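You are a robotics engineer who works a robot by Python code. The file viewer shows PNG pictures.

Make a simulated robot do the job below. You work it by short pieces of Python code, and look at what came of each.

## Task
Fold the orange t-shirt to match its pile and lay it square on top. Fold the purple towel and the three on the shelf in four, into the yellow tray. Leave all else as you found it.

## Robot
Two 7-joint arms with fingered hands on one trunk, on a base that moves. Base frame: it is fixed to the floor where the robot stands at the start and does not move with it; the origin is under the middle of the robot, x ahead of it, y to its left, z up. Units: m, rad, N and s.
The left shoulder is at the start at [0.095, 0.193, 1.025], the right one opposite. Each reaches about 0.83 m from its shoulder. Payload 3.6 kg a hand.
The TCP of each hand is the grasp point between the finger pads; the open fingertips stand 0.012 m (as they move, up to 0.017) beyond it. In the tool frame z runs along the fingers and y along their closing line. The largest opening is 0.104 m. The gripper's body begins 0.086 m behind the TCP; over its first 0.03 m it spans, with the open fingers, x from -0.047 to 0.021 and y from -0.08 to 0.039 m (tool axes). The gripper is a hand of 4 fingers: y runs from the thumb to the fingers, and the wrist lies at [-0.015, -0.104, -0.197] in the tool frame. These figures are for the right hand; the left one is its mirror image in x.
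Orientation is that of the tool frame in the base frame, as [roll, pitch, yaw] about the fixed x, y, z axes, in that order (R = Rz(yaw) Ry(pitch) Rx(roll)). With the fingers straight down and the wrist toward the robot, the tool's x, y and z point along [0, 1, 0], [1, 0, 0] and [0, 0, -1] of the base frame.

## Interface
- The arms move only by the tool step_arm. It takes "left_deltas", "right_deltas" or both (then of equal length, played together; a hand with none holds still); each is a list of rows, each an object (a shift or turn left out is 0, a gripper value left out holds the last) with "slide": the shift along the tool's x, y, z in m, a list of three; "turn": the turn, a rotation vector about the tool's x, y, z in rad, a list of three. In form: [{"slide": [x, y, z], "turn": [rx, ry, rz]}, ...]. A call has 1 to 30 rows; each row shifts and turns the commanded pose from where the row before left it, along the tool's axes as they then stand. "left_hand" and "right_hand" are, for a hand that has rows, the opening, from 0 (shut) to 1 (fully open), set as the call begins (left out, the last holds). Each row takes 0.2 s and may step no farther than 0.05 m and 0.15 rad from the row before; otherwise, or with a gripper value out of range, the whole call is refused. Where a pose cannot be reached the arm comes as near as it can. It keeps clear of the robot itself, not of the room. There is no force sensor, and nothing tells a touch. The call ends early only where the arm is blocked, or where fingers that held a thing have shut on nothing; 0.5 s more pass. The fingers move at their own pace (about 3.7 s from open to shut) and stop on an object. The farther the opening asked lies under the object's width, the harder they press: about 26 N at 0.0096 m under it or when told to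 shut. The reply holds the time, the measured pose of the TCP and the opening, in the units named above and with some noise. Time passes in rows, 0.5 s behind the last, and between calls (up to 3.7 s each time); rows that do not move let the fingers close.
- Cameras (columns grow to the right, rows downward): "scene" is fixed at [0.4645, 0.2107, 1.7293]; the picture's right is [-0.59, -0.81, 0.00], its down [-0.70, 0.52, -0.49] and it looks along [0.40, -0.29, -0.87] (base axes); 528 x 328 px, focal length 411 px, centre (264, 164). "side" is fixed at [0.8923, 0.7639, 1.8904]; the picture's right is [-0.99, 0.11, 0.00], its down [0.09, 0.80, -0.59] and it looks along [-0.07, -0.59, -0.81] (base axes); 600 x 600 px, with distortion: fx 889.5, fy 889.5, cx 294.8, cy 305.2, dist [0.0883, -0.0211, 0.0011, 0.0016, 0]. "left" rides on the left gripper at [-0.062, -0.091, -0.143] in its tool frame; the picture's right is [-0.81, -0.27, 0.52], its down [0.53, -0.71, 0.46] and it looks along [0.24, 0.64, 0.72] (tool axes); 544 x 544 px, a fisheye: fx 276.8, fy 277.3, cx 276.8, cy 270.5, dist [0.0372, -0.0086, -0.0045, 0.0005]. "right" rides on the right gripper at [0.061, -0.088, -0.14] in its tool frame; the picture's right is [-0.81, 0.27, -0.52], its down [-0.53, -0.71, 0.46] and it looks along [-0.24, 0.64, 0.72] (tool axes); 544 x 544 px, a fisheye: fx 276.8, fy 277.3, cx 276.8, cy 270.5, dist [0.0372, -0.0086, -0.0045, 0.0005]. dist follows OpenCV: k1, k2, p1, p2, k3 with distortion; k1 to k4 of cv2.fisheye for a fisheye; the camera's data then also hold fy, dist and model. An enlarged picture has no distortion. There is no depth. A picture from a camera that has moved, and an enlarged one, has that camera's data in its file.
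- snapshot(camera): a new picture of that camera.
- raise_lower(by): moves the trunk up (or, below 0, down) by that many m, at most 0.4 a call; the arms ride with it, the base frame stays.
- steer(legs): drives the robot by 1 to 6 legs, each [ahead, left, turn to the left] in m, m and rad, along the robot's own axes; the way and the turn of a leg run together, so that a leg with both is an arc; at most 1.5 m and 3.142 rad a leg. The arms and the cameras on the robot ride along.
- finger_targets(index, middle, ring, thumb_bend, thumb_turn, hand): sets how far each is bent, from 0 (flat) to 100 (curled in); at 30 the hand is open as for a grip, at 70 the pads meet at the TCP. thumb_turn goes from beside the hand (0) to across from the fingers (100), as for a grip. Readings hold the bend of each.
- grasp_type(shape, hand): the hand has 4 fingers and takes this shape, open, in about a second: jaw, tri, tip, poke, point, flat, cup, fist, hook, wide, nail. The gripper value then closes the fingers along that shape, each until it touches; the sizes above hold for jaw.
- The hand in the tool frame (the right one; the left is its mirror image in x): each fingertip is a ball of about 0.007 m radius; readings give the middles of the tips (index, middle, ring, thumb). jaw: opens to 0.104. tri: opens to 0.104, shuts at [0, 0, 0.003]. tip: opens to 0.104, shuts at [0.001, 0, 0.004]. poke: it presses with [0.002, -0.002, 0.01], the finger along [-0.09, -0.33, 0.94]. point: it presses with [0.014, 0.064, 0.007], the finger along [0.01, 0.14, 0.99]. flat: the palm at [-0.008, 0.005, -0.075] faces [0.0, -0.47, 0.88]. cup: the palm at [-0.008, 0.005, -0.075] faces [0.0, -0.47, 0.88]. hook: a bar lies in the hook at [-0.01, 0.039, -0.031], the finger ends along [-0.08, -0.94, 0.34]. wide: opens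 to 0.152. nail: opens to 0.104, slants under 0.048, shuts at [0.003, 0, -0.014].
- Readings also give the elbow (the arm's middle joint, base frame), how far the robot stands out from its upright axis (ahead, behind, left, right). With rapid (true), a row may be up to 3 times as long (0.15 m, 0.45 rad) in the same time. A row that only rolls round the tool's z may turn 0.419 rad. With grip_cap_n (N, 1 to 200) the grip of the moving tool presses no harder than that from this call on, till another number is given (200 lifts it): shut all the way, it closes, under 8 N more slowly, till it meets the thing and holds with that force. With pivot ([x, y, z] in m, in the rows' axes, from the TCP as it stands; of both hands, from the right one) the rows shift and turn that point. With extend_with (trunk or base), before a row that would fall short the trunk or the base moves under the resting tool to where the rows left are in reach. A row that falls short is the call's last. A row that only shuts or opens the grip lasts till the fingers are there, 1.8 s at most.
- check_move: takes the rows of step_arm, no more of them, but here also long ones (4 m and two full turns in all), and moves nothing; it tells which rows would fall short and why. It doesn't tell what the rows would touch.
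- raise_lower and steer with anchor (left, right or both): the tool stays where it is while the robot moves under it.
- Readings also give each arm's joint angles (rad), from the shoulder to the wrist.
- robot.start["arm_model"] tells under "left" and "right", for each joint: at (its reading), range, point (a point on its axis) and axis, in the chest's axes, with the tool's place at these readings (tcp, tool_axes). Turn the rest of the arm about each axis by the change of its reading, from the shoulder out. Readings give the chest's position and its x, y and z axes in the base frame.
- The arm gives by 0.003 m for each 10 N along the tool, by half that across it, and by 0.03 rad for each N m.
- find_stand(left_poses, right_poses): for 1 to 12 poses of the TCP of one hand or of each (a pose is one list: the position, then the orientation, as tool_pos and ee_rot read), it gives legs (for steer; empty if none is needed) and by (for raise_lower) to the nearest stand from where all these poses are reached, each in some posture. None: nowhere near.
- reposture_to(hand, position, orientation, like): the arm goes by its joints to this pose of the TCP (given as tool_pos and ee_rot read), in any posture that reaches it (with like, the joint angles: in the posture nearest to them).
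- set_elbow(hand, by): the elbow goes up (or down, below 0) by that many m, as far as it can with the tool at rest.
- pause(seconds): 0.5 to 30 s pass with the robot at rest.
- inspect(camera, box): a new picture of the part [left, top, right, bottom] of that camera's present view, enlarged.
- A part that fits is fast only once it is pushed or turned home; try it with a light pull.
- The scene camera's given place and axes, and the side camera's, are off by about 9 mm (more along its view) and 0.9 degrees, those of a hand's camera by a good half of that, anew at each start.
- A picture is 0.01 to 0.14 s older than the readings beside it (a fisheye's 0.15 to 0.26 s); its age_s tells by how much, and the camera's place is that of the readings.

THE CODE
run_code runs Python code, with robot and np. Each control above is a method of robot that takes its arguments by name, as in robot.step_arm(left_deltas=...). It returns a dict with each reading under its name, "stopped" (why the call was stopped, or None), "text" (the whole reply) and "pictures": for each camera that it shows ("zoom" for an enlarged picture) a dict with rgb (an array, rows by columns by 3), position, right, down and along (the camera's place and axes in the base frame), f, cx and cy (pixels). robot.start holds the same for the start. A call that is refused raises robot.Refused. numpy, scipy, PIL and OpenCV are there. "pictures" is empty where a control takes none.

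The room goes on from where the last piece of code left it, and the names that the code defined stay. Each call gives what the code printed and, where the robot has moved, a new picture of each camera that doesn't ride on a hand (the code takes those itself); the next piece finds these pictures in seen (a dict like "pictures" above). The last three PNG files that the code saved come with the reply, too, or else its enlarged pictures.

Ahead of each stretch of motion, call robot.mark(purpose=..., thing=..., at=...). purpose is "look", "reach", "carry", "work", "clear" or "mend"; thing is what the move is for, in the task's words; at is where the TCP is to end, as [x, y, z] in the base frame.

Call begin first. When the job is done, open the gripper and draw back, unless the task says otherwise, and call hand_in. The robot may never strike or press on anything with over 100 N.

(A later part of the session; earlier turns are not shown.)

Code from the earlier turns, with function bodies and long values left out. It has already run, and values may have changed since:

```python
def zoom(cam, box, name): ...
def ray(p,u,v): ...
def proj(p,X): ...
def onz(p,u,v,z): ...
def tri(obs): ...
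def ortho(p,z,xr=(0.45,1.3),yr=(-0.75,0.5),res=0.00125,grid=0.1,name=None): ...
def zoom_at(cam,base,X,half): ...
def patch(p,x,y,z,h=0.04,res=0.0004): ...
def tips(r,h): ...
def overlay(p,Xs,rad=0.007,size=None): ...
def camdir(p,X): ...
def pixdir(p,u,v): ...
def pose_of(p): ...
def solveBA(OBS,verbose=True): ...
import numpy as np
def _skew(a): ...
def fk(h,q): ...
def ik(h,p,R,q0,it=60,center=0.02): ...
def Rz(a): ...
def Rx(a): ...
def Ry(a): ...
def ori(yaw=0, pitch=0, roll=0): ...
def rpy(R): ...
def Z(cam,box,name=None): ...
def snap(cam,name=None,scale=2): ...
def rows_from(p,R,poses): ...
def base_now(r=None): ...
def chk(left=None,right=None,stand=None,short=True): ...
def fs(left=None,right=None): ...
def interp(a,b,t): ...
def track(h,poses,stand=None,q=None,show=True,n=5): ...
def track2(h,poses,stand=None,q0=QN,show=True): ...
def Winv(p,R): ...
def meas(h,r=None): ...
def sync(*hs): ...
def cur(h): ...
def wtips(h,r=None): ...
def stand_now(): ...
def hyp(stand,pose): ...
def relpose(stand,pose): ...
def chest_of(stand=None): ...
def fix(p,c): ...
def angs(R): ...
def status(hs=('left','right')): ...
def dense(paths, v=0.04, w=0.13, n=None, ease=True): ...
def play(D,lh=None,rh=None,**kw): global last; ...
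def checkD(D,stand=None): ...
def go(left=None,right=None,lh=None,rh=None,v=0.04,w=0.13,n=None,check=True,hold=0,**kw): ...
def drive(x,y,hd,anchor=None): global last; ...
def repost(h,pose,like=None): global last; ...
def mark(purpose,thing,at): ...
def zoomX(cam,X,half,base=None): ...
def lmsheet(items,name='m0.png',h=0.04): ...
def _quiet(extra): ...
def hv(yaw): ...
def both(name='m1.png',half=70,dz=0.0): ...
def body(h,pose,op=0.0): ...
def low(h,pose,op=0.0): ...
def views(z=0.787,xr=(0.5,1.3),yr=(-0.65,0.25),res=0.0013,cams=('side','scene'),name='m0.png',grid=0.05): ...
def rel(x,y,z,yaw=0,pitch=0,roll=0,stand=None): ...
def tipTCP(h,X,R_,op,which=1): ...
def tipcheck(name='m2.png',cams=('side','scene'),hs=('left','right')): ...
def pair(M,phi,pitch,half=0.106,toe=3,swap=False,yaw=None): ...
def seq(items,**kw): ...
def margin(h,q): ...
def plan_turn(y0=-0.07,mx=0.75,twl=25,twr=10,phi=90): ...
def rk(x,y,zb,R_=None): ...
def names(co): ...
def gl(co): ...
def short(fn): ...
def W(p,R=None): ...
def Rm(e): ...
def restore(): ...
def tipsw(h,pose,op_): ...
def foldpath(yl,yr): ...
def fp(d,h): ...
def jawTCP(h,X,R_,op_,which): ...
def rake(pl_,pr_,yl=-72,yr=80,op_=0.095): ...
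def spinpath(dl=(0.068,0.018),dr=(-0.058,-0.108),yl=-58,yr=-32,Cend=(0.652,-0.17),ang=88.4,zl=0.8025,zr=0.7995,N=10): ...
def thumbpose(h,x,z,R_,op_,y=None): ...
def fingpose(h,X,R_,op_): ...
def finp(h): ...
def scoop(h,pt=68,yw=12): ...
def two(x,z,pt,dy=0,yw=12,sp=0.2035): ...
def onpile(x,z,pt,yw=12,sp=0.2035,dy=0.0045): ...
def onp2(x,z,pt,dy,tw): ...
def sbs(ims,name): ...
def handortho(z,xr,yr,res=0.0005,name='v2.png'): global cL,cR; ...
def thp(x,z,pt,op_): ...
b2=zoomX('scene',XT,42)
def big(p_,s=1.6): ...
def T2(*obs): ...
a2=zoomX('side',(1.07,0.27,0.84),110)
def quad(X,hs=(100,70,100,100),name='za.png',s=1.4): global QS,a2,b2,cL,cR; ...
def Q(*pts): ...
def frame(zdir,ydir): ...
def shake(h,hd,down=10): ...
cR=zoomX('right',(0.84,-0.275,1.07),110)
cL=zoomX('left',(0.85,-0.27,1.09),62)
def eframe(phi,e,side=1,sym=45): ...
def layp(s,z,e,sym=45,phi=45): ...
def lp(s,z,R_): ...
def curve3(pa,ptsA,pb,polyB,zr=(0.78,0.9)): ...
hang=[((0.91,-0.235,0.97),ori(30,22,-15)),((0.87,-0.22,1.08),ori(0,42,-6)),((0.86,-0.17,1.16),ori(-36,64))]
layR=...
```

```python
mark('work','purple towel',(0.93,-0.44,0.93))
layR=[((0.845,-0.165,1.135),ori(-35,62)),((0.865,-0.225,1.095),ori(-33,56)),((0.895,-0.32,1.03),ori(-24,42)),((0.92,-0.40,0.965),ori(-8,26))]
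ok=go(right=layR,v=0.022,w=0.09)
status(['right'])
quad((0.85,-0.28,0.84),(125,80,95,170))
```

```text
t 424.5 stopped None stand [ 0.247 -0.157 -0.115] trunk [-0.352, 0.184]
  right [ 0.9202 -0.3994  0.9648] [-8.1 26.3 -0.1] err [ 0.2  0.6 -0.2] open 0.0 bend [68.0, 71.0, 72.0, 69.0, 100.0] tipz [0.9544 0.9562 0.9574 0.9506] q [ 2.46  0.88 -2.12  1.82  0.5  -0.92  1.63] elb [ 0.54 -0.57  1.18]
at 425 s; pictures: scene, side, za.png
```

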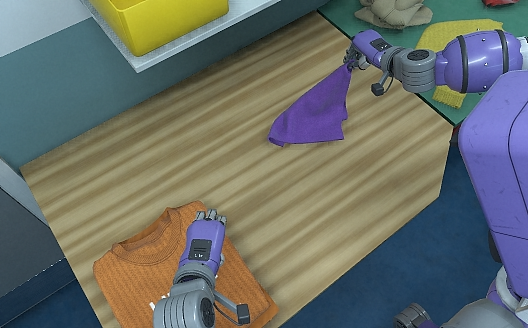

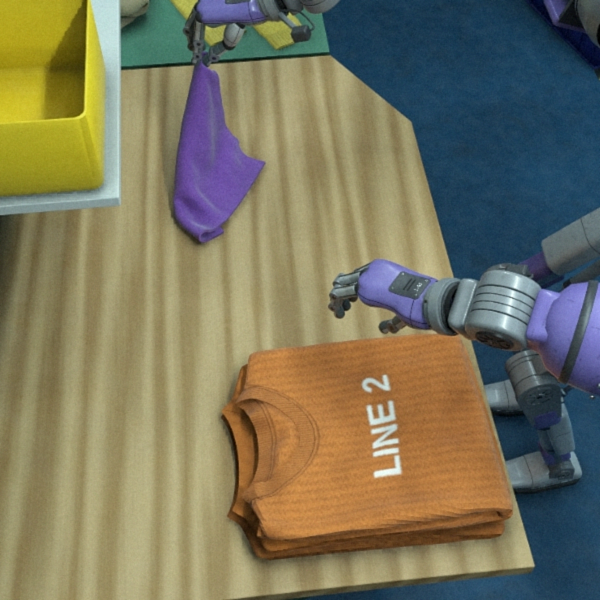

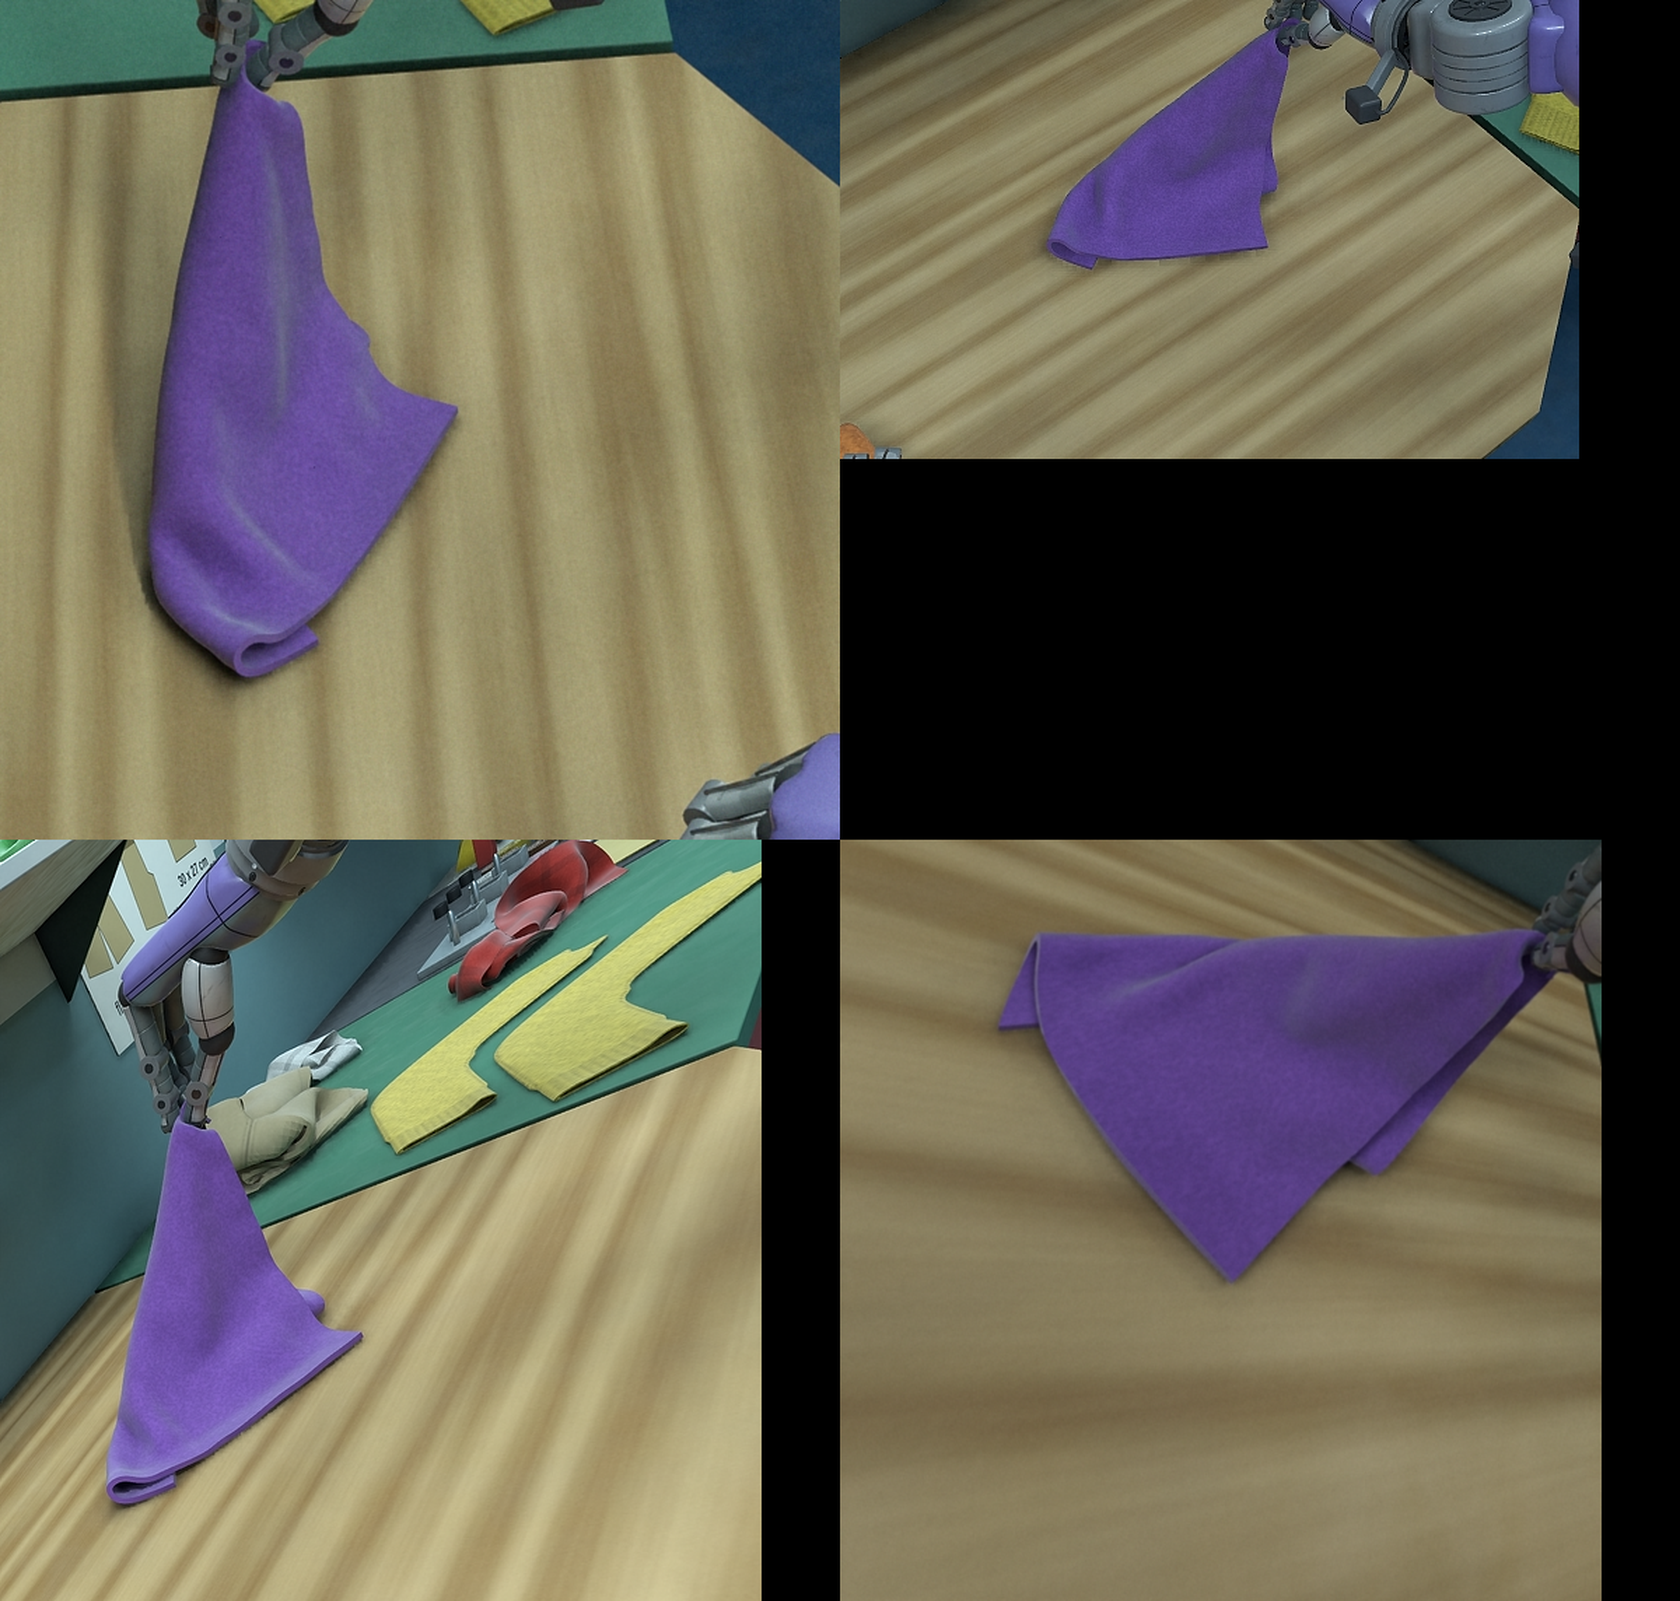

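```python
XB,e=Q((457,407),(1268,246),(361,1334),(1231,1282)); print('B',XB,e)
print('on BC',np.round(onz(a2,380/QS,515/QS,0.787),3),np.round(onz(a2,310/QS,615/QS,0.79),3),'on BA',np.round(onz(a2,400/QS,390/QS,0.787),3),np.round(onz(cR,1300/QS-600,1210/QS-600,0.79),3))
print('D fold',Q((1277,188),(325,1303),(1381,1173)))
o=views(0.786,(0.7,1.05),(-0.5,-0.1),0.0005,name='v.png')
```

```text
B [ 0.8273 -0.3391  0.786 ] 0.0027
on BC [ 0.873 -0.269  0.787] [ 0.911 -0.204  0.79 ] on BA [ 0.856 -0.356  0.787] [ 0.85  -0.352  0.79 ]
D fold (array([ 0.8706, -0.3897,  0.7893]), np.float64(0.0026))
at 428 s; pictures: v.png
```

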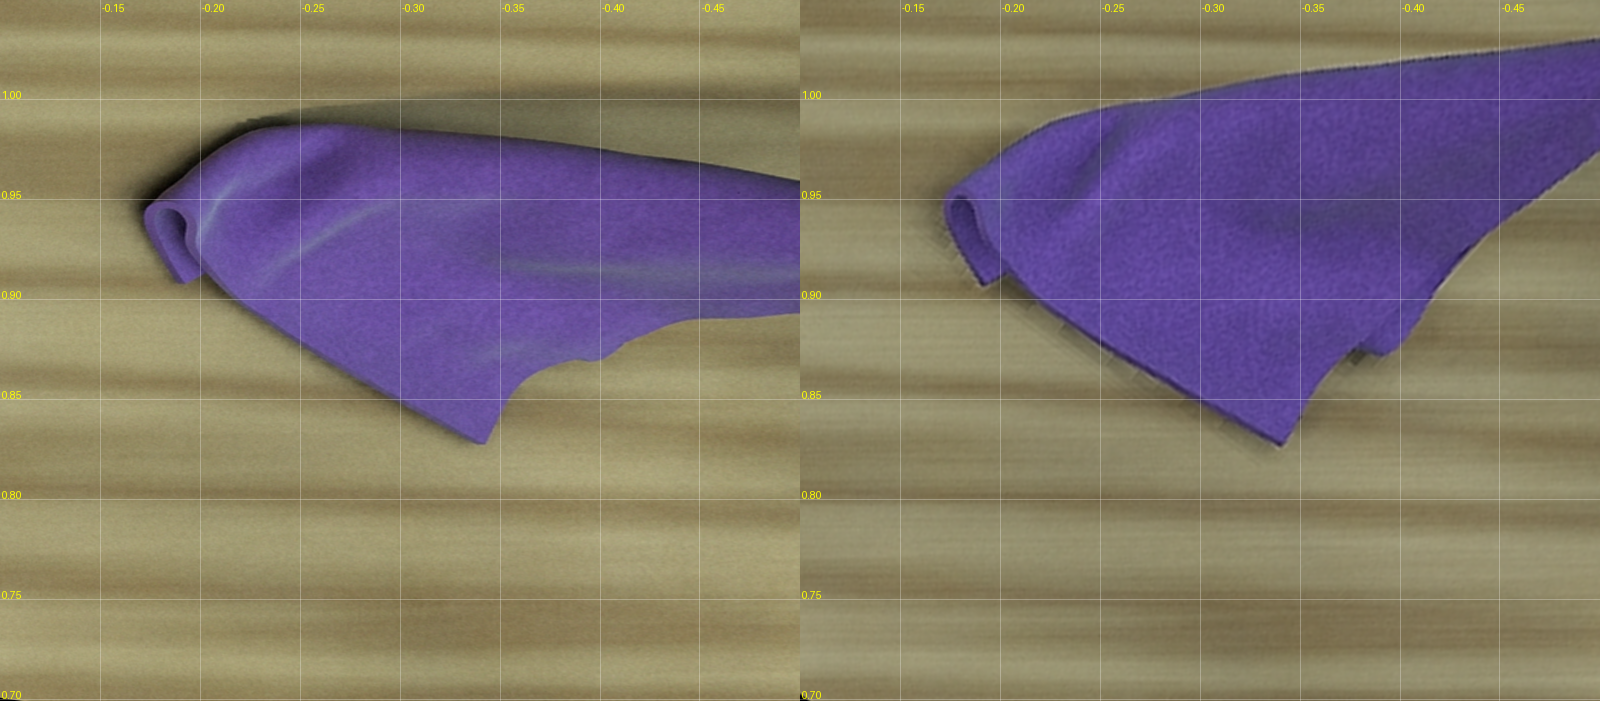

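```python
mark('reach','purple towel',(0.842,-0.33,0.792))
RB=ori(-3,2.5)
ok=go(right=[((0.955,-0.425,0.935),ori(20,20)),((0.98,-0.445,0.895),ori(48,12)),((0.98,-0.445,0.895),ori(50,12))],
      left=[((0.75,0.0,0.93),ori(-32,14)),((0.80,-0.20,0.88),ori(-15,7)),((0.835,-0.32,0.83),RB)],lh=0.385,v=0.035,w=0.11)
status()
o=views(0.786,(0.7,1.05),(-0.5,-0.1),0.0005,name='v.png')
cL=snap('left'); sbs([ortho(cL,0.786,(0.7,1.05),(-0.5,-0.1),0.0005,0.05),ortho(snap('right'),0.786,(0.7,1.05),(-0.5,-0.1),0.0005,0.05)],'v2.png')
```

```text
t 432.4 stopped None stand [ 0.247 -0.157 -0.115] trunk [-0.352, 0.184]
  left [ 0.8348 -0.3204  0.8306] [-2.9  2.5  0.2] err [-0.2 -0.4  0.6] open 0.0389 bend [54.0, 55.0, 55.0, 56.0, 100.0] tipz [0.8205 0.8203 0.8252 0.8193] q [ 1.93 -0.12 -1.64  1.2   0.73 -1.31  1.42] elb [ 0.63 -0.03  1.06]
  right [ 0.9761 -0.4426  0.8954] [47.4 12.5 -0.2] err [-3.9  2.4  0.4] open 0.0 bend [67.0, 72.0, 72.0, 69.0, 100.0] tipz [0.8845 0.8864 0.888  0.882 ] q [ 2.02  0.45 -1.49  0.2   2.34 -1.14 -1.31] elb [ 0.62 -0.46  1.09]
at 432 s; pictures: scene, side, v.png, v2.png
```

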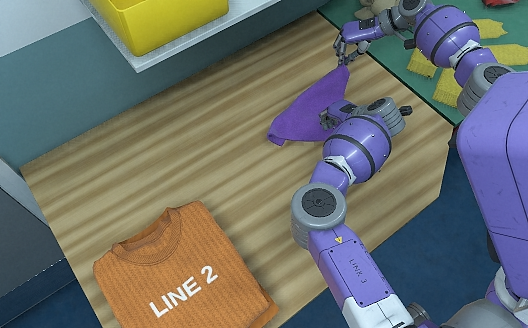

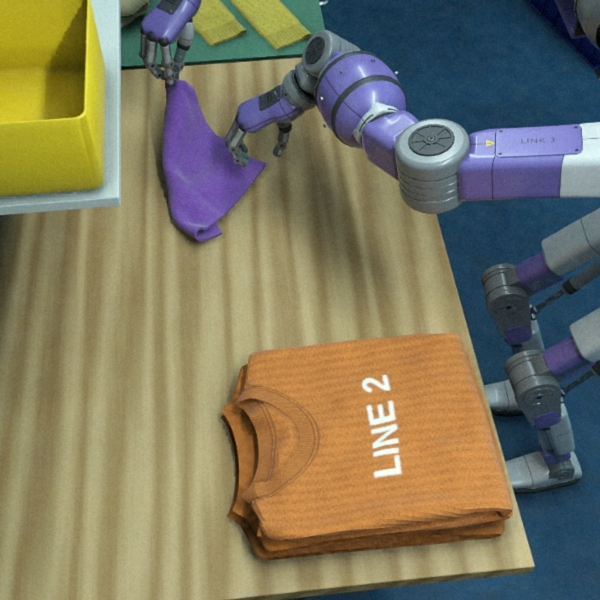

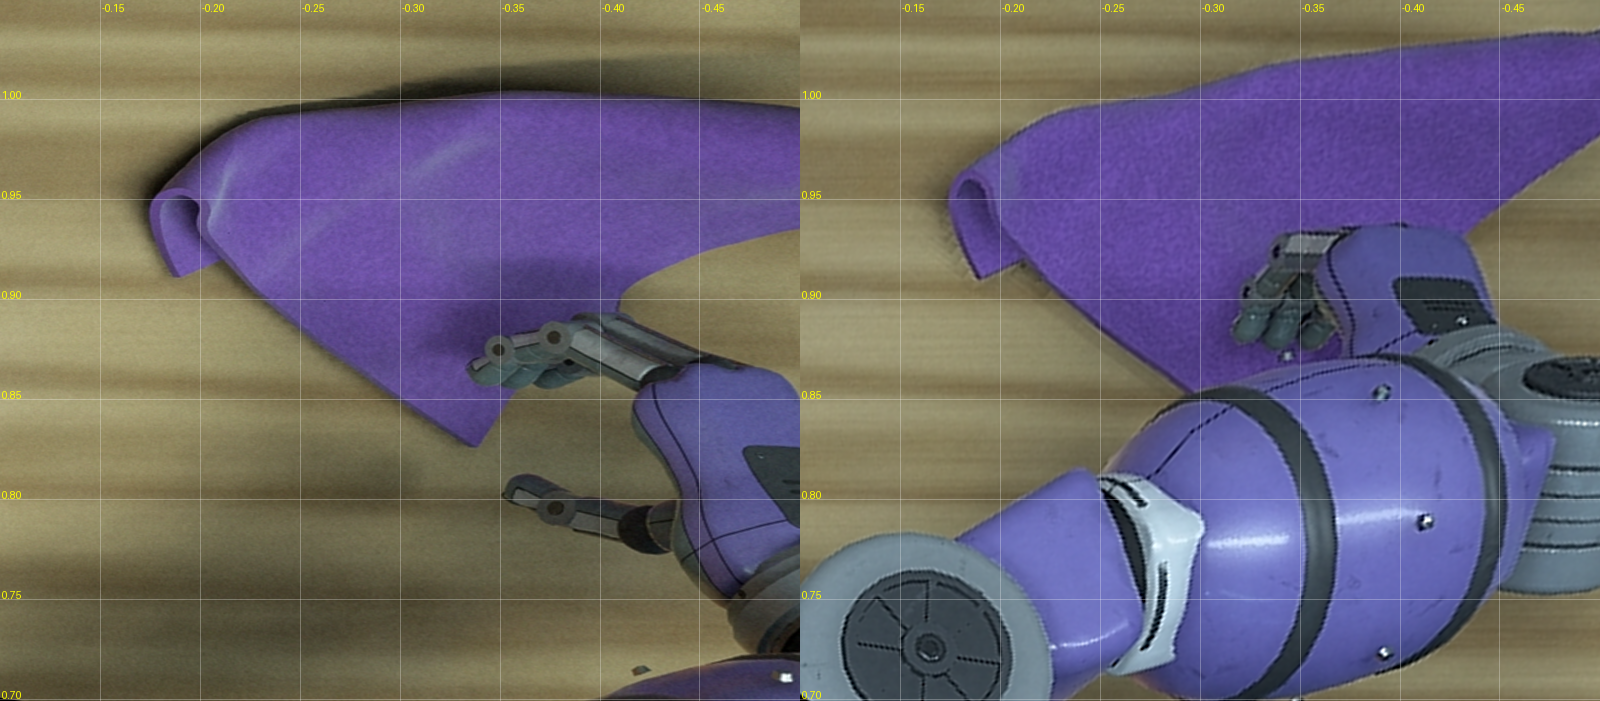

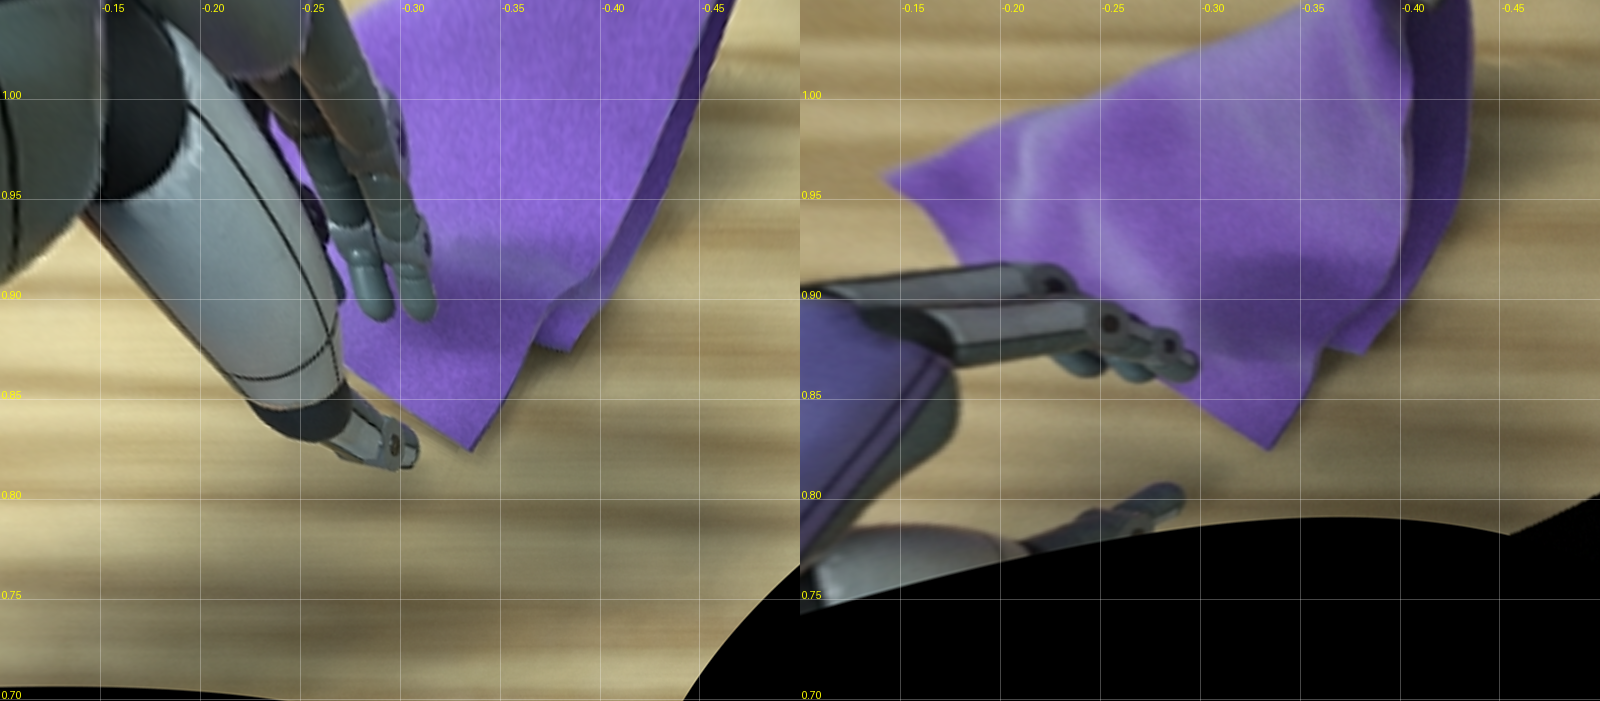

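```python
PB=np.array([0.847,-0.324,0.7922])
sync('right')
ok=go(left=[(PB+[-0.003,0,0.015],RB),(PB,RB)],v=0.012)
status(['left'])
ok=go(left=[(PB,RB)],lh=0,n=7,hold=2)
ok=go(left=[(PB+[0.003,0,0.02],RB),(PB+[0.005,0.005,0.05],ori(-8,8))],v=0.016)
status()
both('m1.png',half=130)
a2=zoomX('side',(0.87,-0.33,0.84),80); big(a2,1.5).save('za.png')
```

```text
t 433.9 stopped None stand [ 0.247 -0.157 -0.115] trunk [-0.352, 0.184]
  left [ 0.8463 -0.3249  0.7939] [-3.   2.6  0.2] err [-0.7 -0.9  1.7] open 0.0389 bend [54.0, 55.0, 55.0, 56.0, 100.0] tipz [0.7838 0.7837 0.7886 0.7825] q [ 1.83 -0.16 -1.62  1.06  0.64 -1.23  1.36] elb [ 0.62 -0.04  1.03]
t 439.1 stopped None stand [ 0.247 -0.157 -0.115] trunk [-0.352, 0.184]
  left [ 0.852  -0.3195  0.843 ] [-7.9  8.2 -0.1] err [-0.  -0.5  0.8] open 0.0 bend [66.0, 70.0, 72.0, 70.0, 100.0] tipz [0.8319 0.832  0.8363 0.8303] q [ 1.89 -0.07 -1.59  1.25  0.59 -1.25  1.35] elb [ 0.63 -0.01  1.05]
  right [ 0.9759 -0.4428  0.8954] [47.4 12.5 -0.2] err [-0.2 -0.2  0. ] open 0.0 bend [67.0, 72.0, 72.0, 69.0, 100.0] tipz [0.8845 0.8864 0.888  0.882 ] q [ 2.02  0.44 -1.54  0.17  2.4  -1.15 -1.32] elb [ 0.62 -0.46  1.09]
at 440 s; pictures: scene, side, m1.png, za.png
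```

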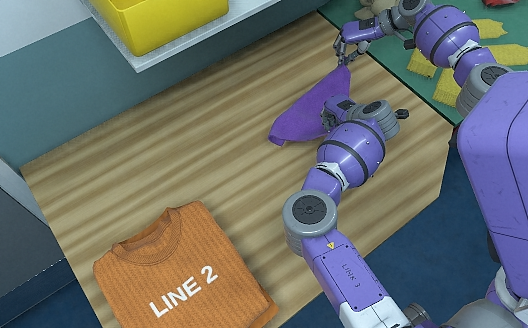

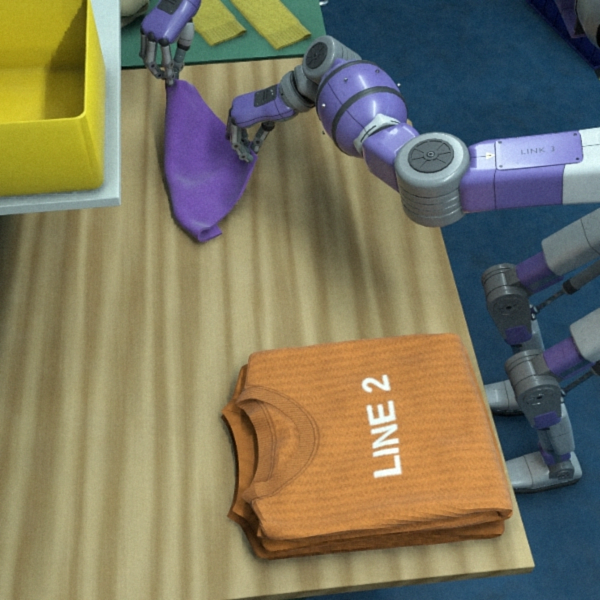

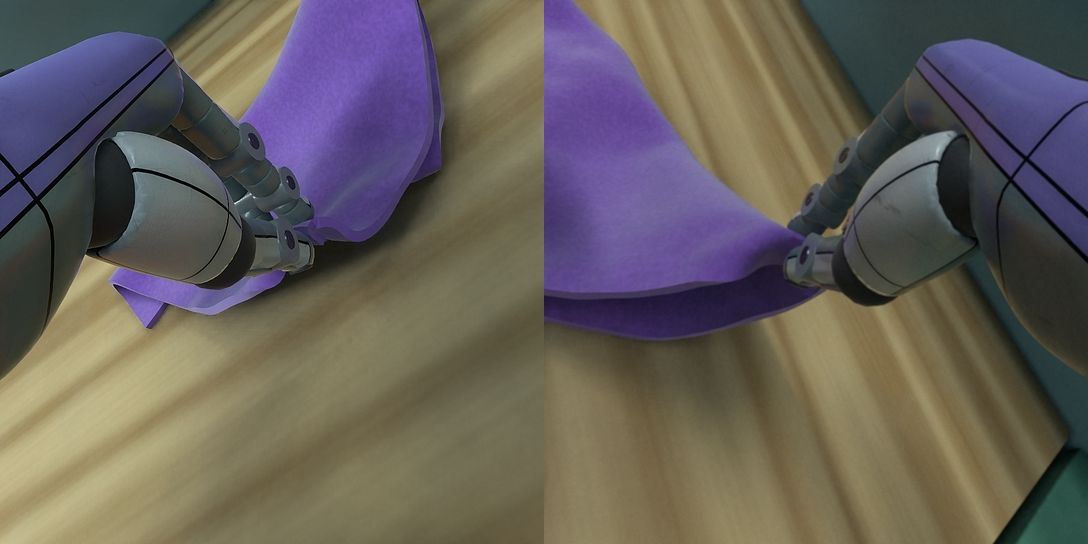

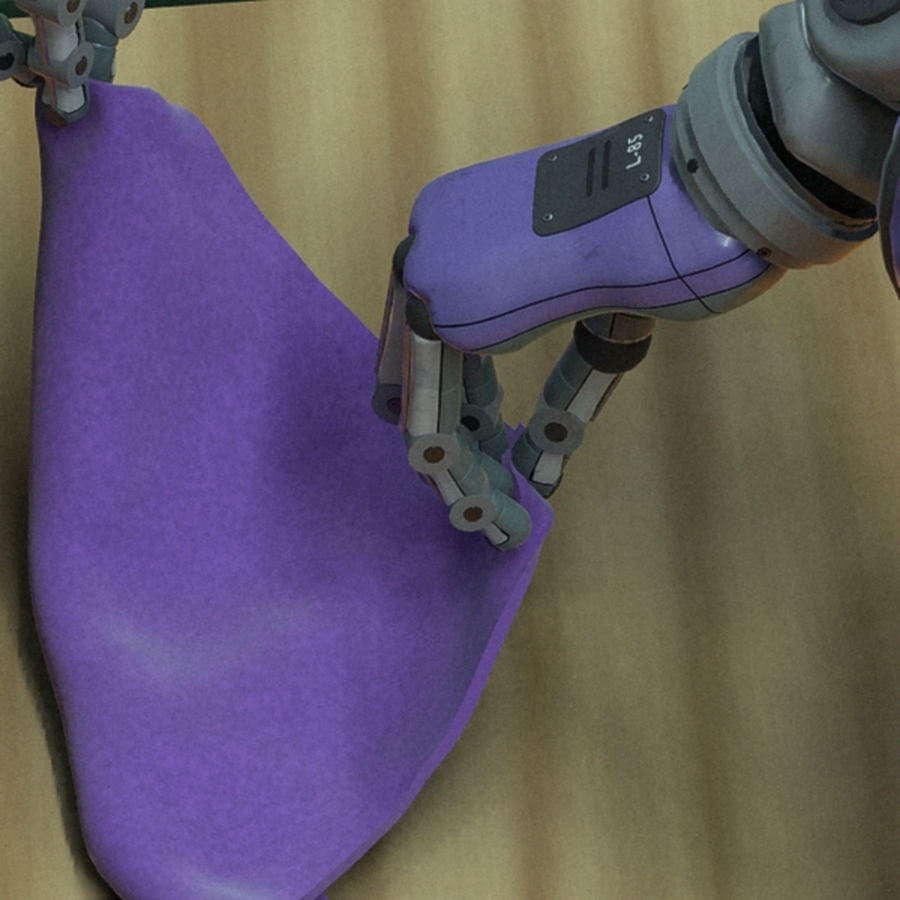

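```python
import inspect
status()
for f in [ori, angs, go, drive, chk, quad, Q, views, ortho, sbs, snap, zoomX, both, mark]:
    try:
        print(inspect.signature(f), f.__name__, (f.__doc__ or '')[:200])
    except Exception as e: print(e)
a=snap('side','s1.png'); b=snap('scene','s2.png')
```

```text
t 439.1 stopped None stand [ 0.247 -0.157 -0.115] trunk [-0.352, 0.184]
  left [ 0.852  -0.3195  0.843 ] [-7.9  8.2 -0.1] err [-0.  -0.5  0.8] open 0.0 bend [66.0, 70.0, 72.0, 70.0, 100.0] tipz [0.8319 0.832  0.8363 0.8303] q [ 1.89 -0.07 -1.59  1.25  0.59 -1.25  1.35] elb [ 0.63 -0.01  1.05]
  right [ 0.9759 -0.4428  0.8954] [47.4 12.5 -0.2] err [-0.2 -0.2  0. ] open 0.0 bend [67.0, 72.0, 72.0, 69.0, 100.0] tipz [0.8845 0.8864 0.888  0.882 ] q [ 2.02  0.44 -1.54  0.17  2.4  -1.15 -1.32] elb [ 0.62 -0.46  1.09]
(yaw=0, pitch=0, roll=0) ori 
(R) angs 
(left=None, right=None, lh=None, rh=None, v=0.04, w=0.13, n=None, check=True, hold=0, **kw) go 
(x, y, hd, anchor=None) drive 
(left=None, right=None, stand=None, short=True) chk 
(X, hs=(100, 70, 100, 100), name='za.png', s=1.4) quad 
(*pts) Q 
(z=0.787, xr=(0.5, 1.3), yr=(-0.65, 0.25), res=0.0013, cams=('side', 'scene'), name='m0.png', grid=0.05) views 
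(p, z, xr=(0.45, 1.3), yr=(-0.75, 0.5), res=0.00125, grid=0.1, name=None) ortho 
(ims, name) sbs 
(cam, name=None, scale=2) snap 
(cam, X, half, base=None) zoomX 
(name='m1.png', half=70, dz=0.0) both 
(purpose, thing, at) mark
at 445 s; pictures: s1.png, s2.png
```

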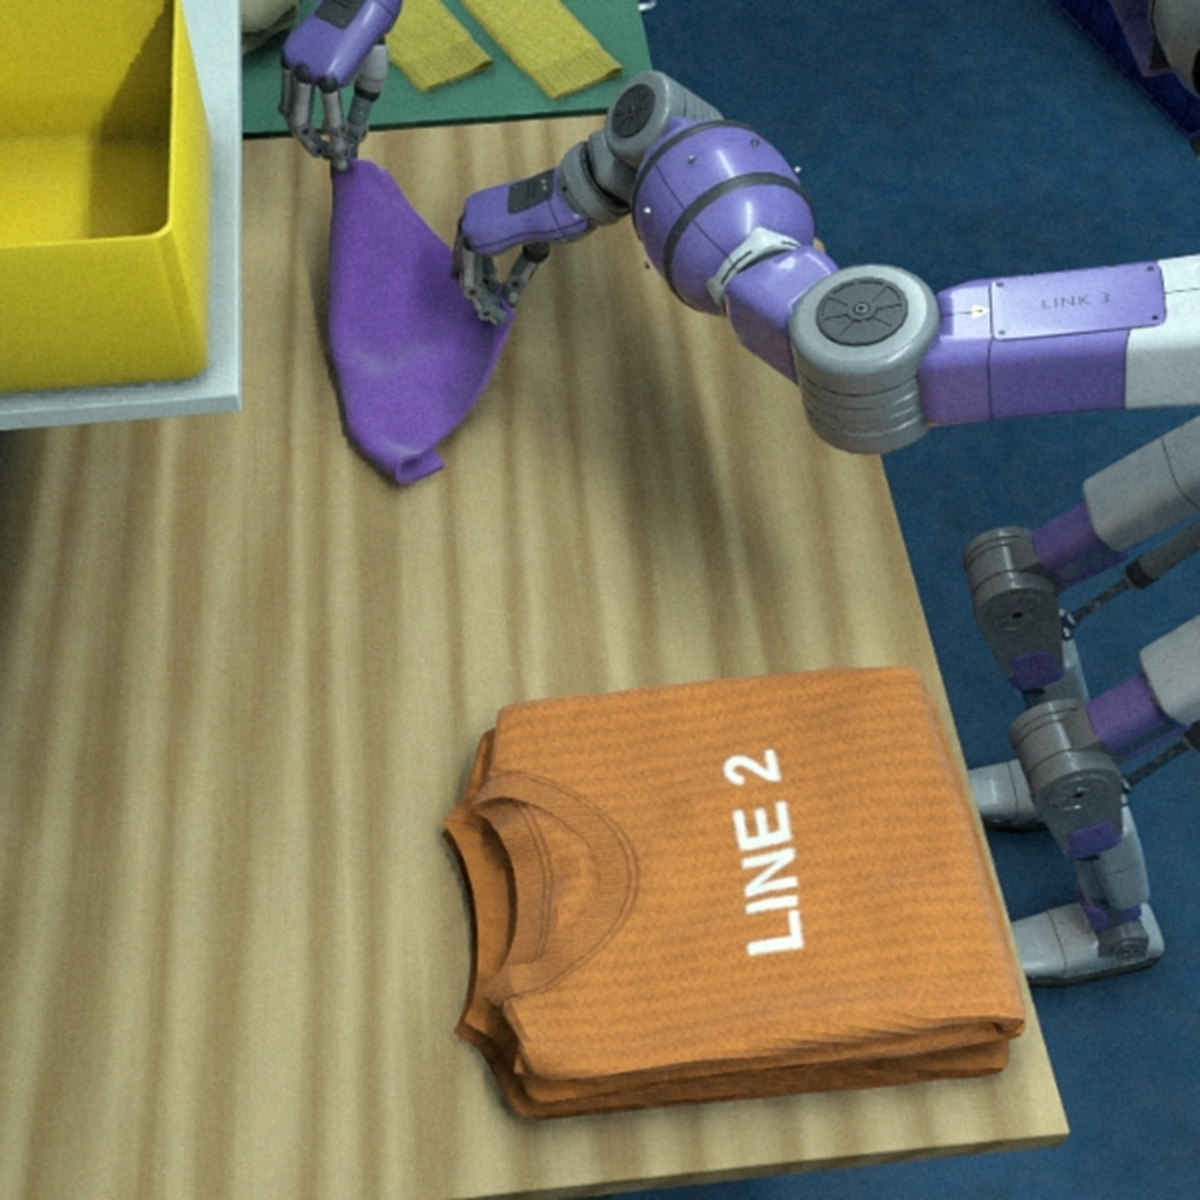

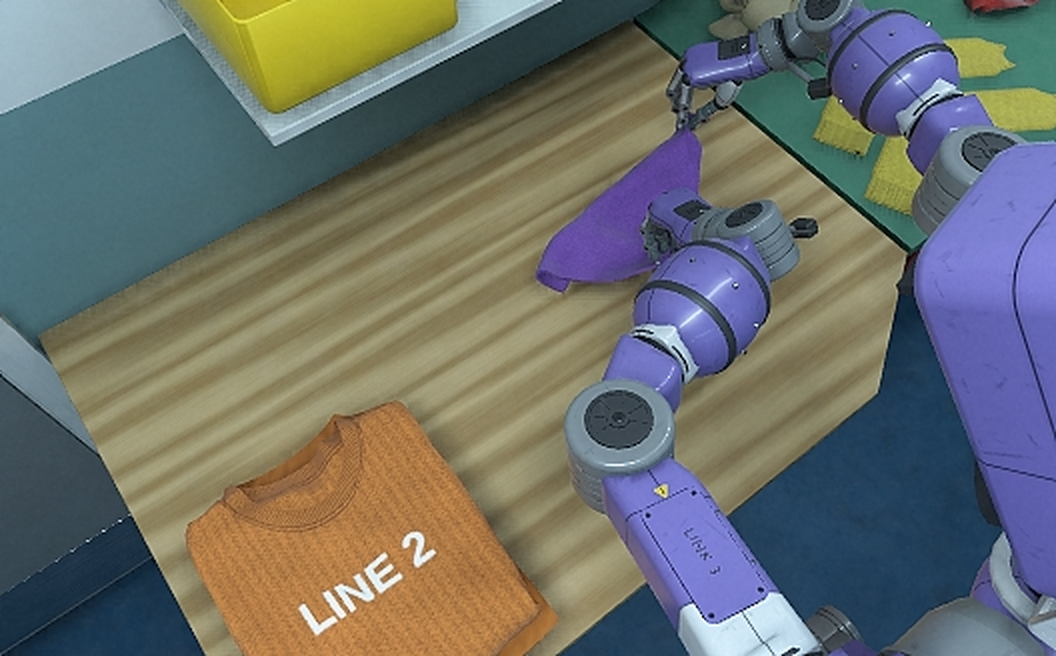

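```python
from scipy.spatial.transform import Rotation as Rot_
for xx in (0.70,0.73):
    L=[(np.array([0.80,-0.24,0.97]),ori(-5,8,-22)),(np.array([xx,-0.14,1.075]),ori(0,5,-45))]
    Rr=[(np.array([0.86,-0.41,0.99]),ori(22,8,3)),(np.array([xx,-0.355,1.075]),ori(0,5,8))]
    print(xx,chk(L,Rr))
    L2=L+[(np.array([xx+0.17,-0.14,0.90]),ori(-10,0,-35)),(np.array([xx+0.08,-0.14,0.87]),ori(-30,15,-15)),(np.array([xx,-0.14,0.805]),ori(-45,25,0))]
    R2=Rr+[(np.array([xx+0.17,-0.36,0.90]),ori(0,0,8)),(np.array([xx+0.08,-0.36,0.87]),ori(5,15,4)),(np.array([xx,-0.36,0.805]),ori(10,25,0))]
    print(xx,chk(L2,R2))
```

```text
0.7 every row is in reach
0.7 every row is in reach
0.73 every row is in reach
0.73 every row is in reach
at 449 s; pictures: scene, side
```

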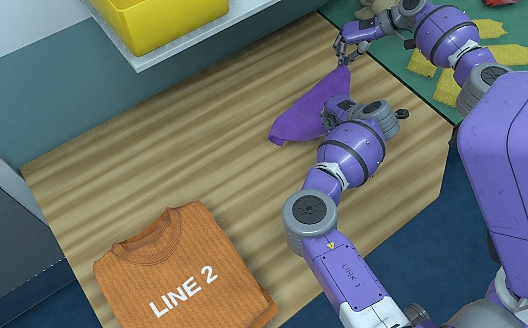

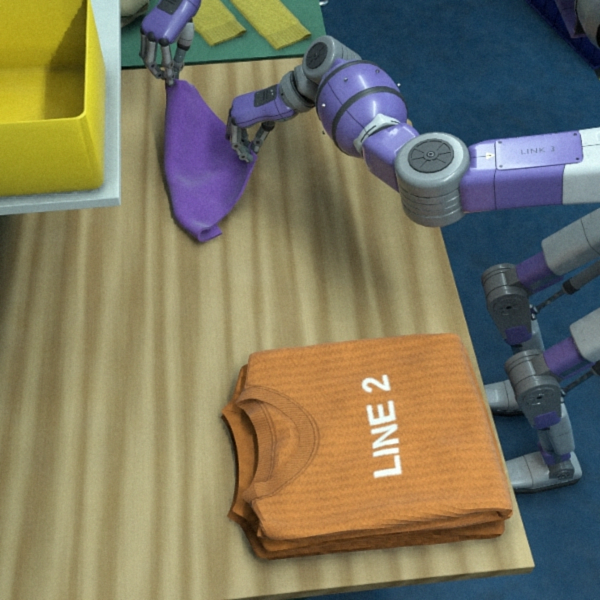

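```python
mark('carry','purple towel',[0.70,-0.14,1.075])
L=[(np.array([0.80,-0.24,0.97]),ori(-5,8,-22)),(np.array([0.70,-0.14,1.075]),ori(0,5,-45))]
Rr=[(np.array([0.86,-0.41,0.99]),ori(22,8,3)),(np.array([0.70,-0.352,1.075]),ori(0,5,8))]
ok=go(left=L,right=Rr,v=0.03)
status()
cL=snap('left','l.png'); cR=snap('right','r.png')
```

```text
t 452.1 stopped None stand [ 0.247 -0.157 -0.115] trunk [-0.352, 0.184]
  left [ 0.6995 -0.1408  1.0756] [ -0.1   5.2 -45.1] err [-0.5 -0.8  0.6] open 0.0 bend [66.0, 70.0, 72.0, 70.0, 100.0] tipz [1.0712 1.0599 1.0491 1.0646] q [ 1.9   0.95 -1.    2.42  1.07 -1.14  1.74] elb [0.53 0.27 1.09]
  right [ 0.7011 -0.3547  1.0745] [0.3 5.4 8. ] err [ 1.1 -2.7 -0.5] open 0.0 bend [68.0, 72.0, 72.0, 69.0, 100.0] tipz [1.0636 1.0633 1.063  1.0633] q [ 2.62  1.25 -1.57  2.33  1.41 -1.35  1.16] elb [ 0.44 -0.64  1.18]
at 453 s; pictures: scene, side, l.png, r.png
```

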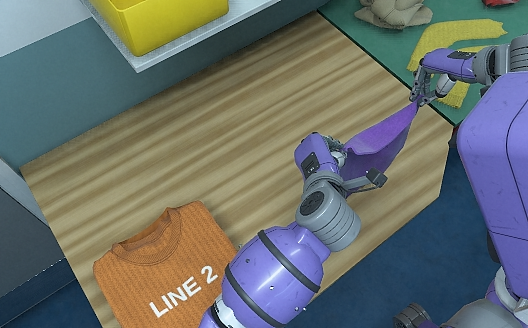

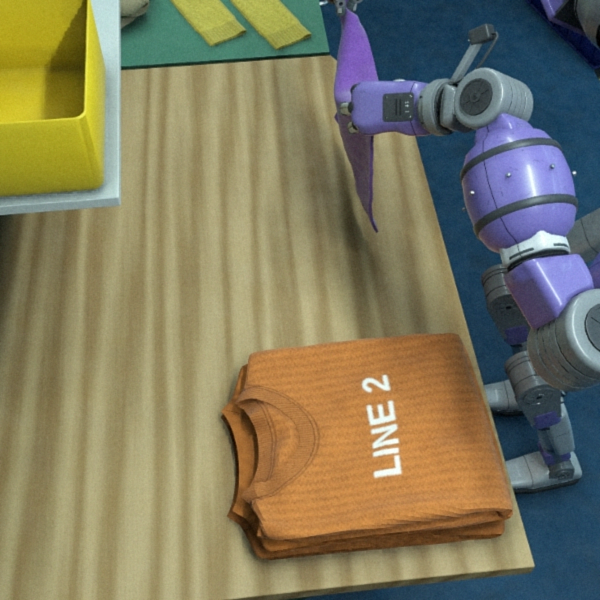

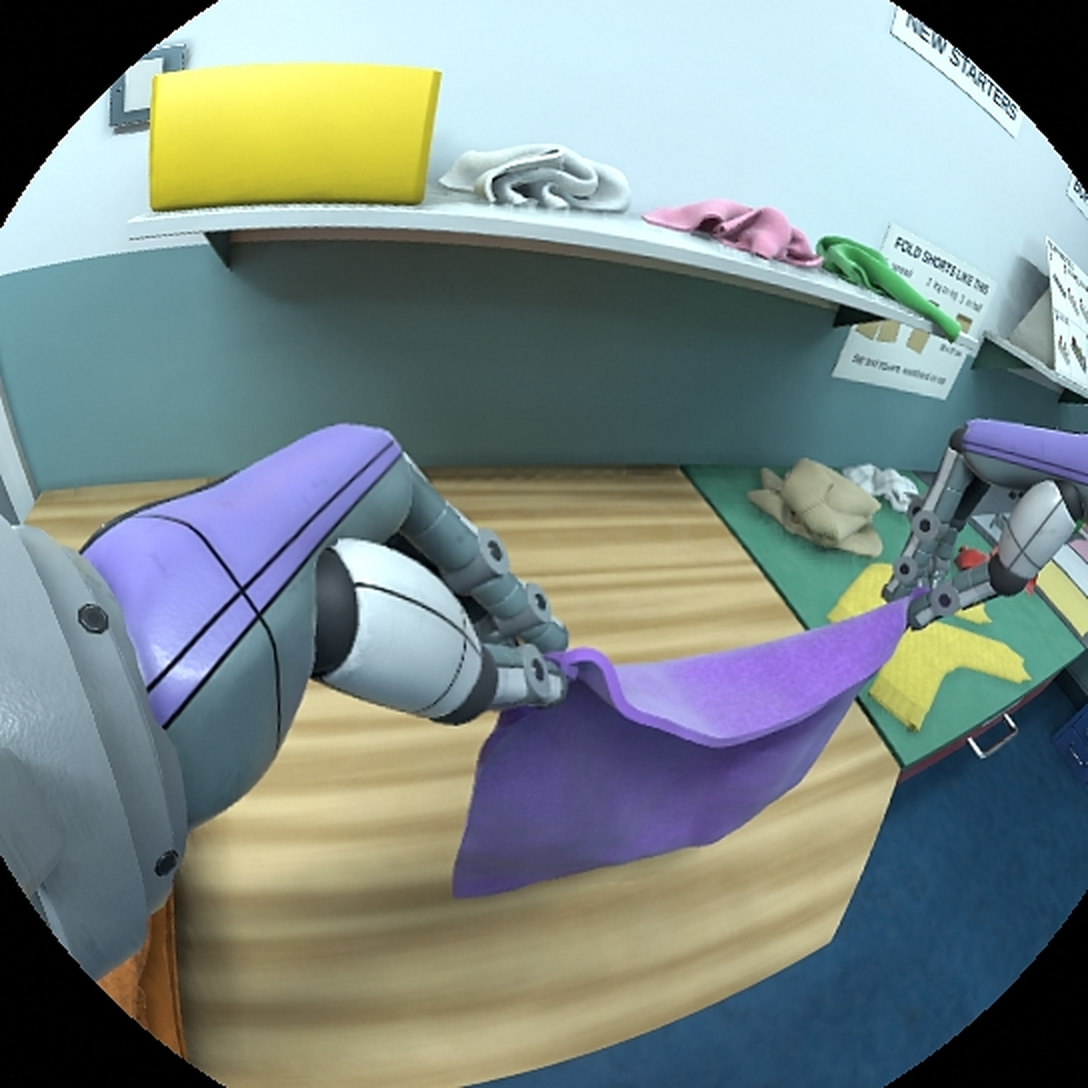

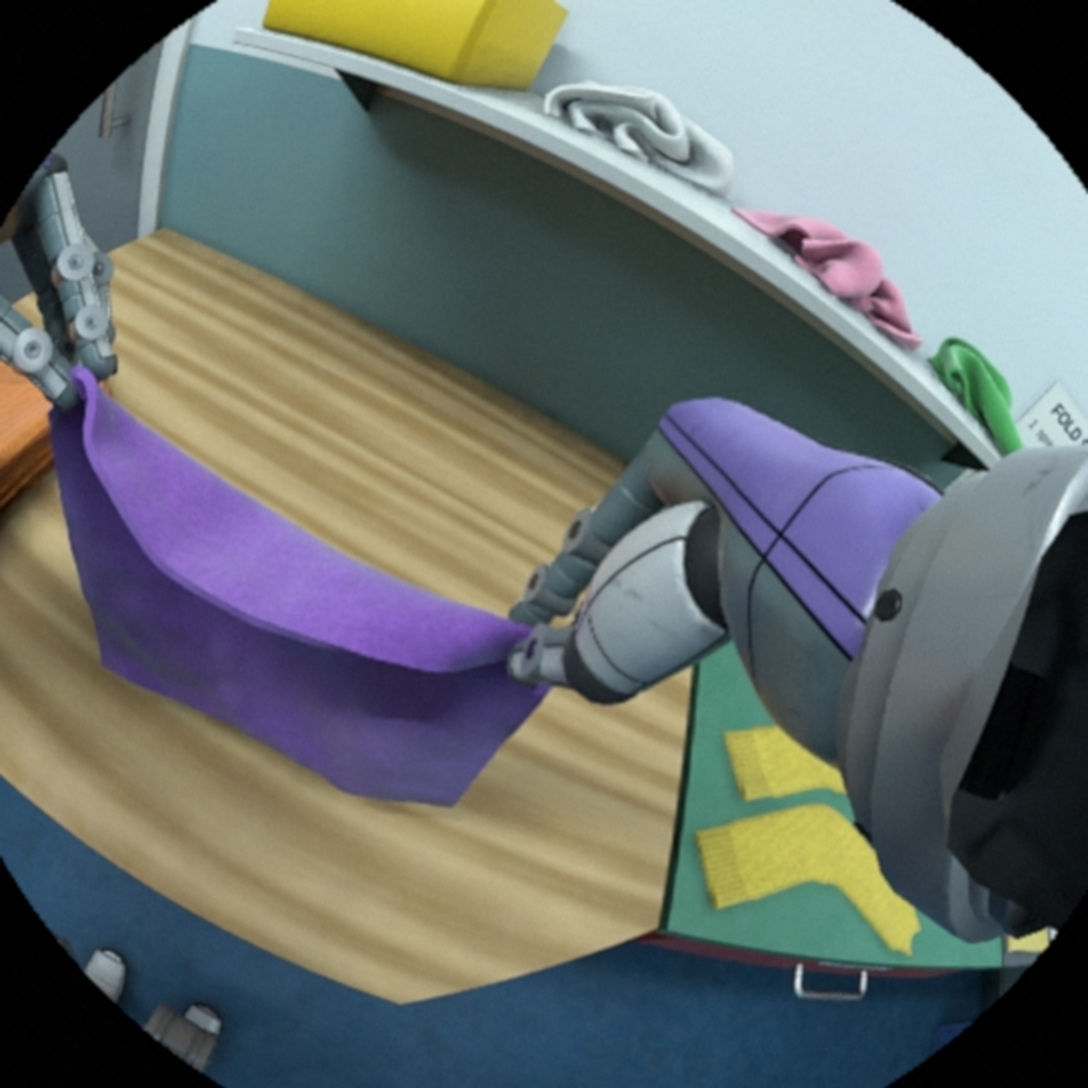

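```python
hL,hR=cL,cR
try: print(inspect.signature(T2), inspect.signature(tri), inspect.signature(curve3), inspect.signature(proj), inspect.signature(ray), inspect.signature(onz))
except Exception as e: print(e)
def tri2(pa,ua,pb,ub,s=1.0):
    oa=np.array(pa['position']);ob=np.array(pb['position'])
    da=np.array(ray(pa,ua[0]/s,ua[1]/s));db=np.array(ray(pb,ub[0]/s,ub[1]/s))
    return da,db
print(tri2(hL,(455,897),hR,(103,665),2))
print(hL.keys()); print(hL['position'],hR['position'])
```

```text
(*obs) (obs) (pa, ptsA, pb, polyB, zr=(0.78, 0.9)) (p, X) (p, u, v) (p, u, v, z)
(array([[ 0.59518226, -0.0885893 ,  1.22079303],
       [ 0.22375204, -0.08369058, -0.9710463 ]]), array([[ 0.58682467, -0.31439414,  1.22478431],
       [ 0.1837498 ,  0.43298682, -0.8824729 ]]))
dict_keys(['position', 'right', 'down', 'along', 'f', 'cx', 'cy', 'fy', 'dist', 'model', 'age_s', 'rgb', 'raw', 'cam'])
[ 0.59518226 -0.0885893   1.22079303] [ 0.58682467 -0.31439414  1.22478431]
at 453 s; pictures: none, as the robot has not moved
```

```python
def TT(*obs,s=1.0):
    A_=np.zeros((3,3));b_=np.zeros(3);rs=[]
    for p,(u,v) in obs:
        o,d=ray(p,u/s,v/s); o=np.array(o);d=np.array(d)
        M=np.eye(3)-np.outer(d,d);A_+=M;b_+=M@o;rs.append((o,d))
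    X=np.linalg.solve(A_,b_)
    err=[np.linalg.norm(np.cross(X-o,d)) for o,d in rs]
    return np.round(X,4),np.round(1000*np.array(err),1)
sd=snap('side')
print('C',TT((hL,(455,897)),(hR,(103,665)),(sd,(752,464)),s=2))
print('C',TT((hL,(455,897)),(hR,(103,665)),s=2))
print('D',TT((hL,(800,780)),(hR,(455,806)),s=2))
print('mid bottom',TT((hL,(715,842)),(hR,(345,795)),s=2))
ptsA=[(570/2,660/2),(600/2,660/2),(615/2,695/2),(650/2,722/2),(720/2,743/2),(780/2,727/2),(840/2,697/2),(885/2,662/2),(905/2,630/2)]
polyB=[(78/2,372/2),(92/2,390/2),(88/2,440/2),(115/2,495/2),(165/2,570/2),(240/2,612/2),(320/2,640/2),(400/2,665/2),(450/2,672/2),(510/2,660/2)]
try:
    c=curve3(hL,ptsA,hR,polyB,zr=(0.95,1.12)); print(c)
except Exception as e: print(e)
zs={}
for nm,X in dict(grey=(1.10,-0.33,1.19),pink=(1.10,-0.58,1.19),green=(1.10,-0.85,1.19)).items():
    zs[nm]=(zoomX('left',np.array(X),50),zoomX('right',np.array(X),55))
    print(nm,[None if z is None else z['rgb'].shape for z in zs[nm]])
for nm in zs: sbs([z['rgb'] for z in zs[nm]],nm+'.png')
```

```text
C (array([ 0.6746, -0.1221,  0.8369]), array([8.8, 7. , 2. ]))
C (array([ 0.676, -0.122,  0.835]), array([7.9, 7.9]))
D (array([ 0.6861, -0.3819,  0.8847]), array([3.1, 3.1]))
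mid bottom (array([ 0.6748, -0.3184,  0.8368]), array([2.6, 2.6]))
(285.0, 330.0) [ 0.6947 -0.1531  1.0795] 0.1
(300.0, 330.0) [ 0.6915 -0.1623  1.0815] 0.1
(307.5, 347.5) [ 0.684  -0.1682  1.07  ] 0.0
(325.0, 361.0) [ 0.6773 -0.1833  1.0575] 0.1
(360.0, 371.5) [ 0.6684 -0.2175  1.042 ] 0.0
(390.0, 363.5) [ 0.6619 -0.2374  1.0555] 0.0
(420.0, 348.5) [ 0.6654 -0.275   1.0575] 0.1
(442.5, 331.0) [ 0.675  -0.3178  1.0575] 0.1
(452.5, 315.0) [ 0.6856 -0.3406  1.064 ] 0.2
[array([ 0.69468104, -0.15314622,  1.0795    ]), array([ 0.69149401, -0.16231135,  1.0815    ]), array([ 0.68403177, -0.1681554 ,  1.07      ]), array([ 0.67734009, -0.18329786,  1.0575    ]), array([ 0.66840583, -0.21745839,  1.042     ]), array([ 0.66190804, -0.23739573,  1.0555    ]), array([ 0.66539   , -0.27504065,  1.0575    ]), array([ 0.67497314, -0.31780594,  1.0575    ]), array([ 0.68558256, -0.3405801 ,  1.064     ])]
grey [(544, 544, 3), (544, 544, 3)]
pink [(544, 544, 3), (544, 544, 3)]
green [(544, 544, 3), (544, 544, 3)]
at 458 s; pictures: grey.png, pink.png, green.png
```

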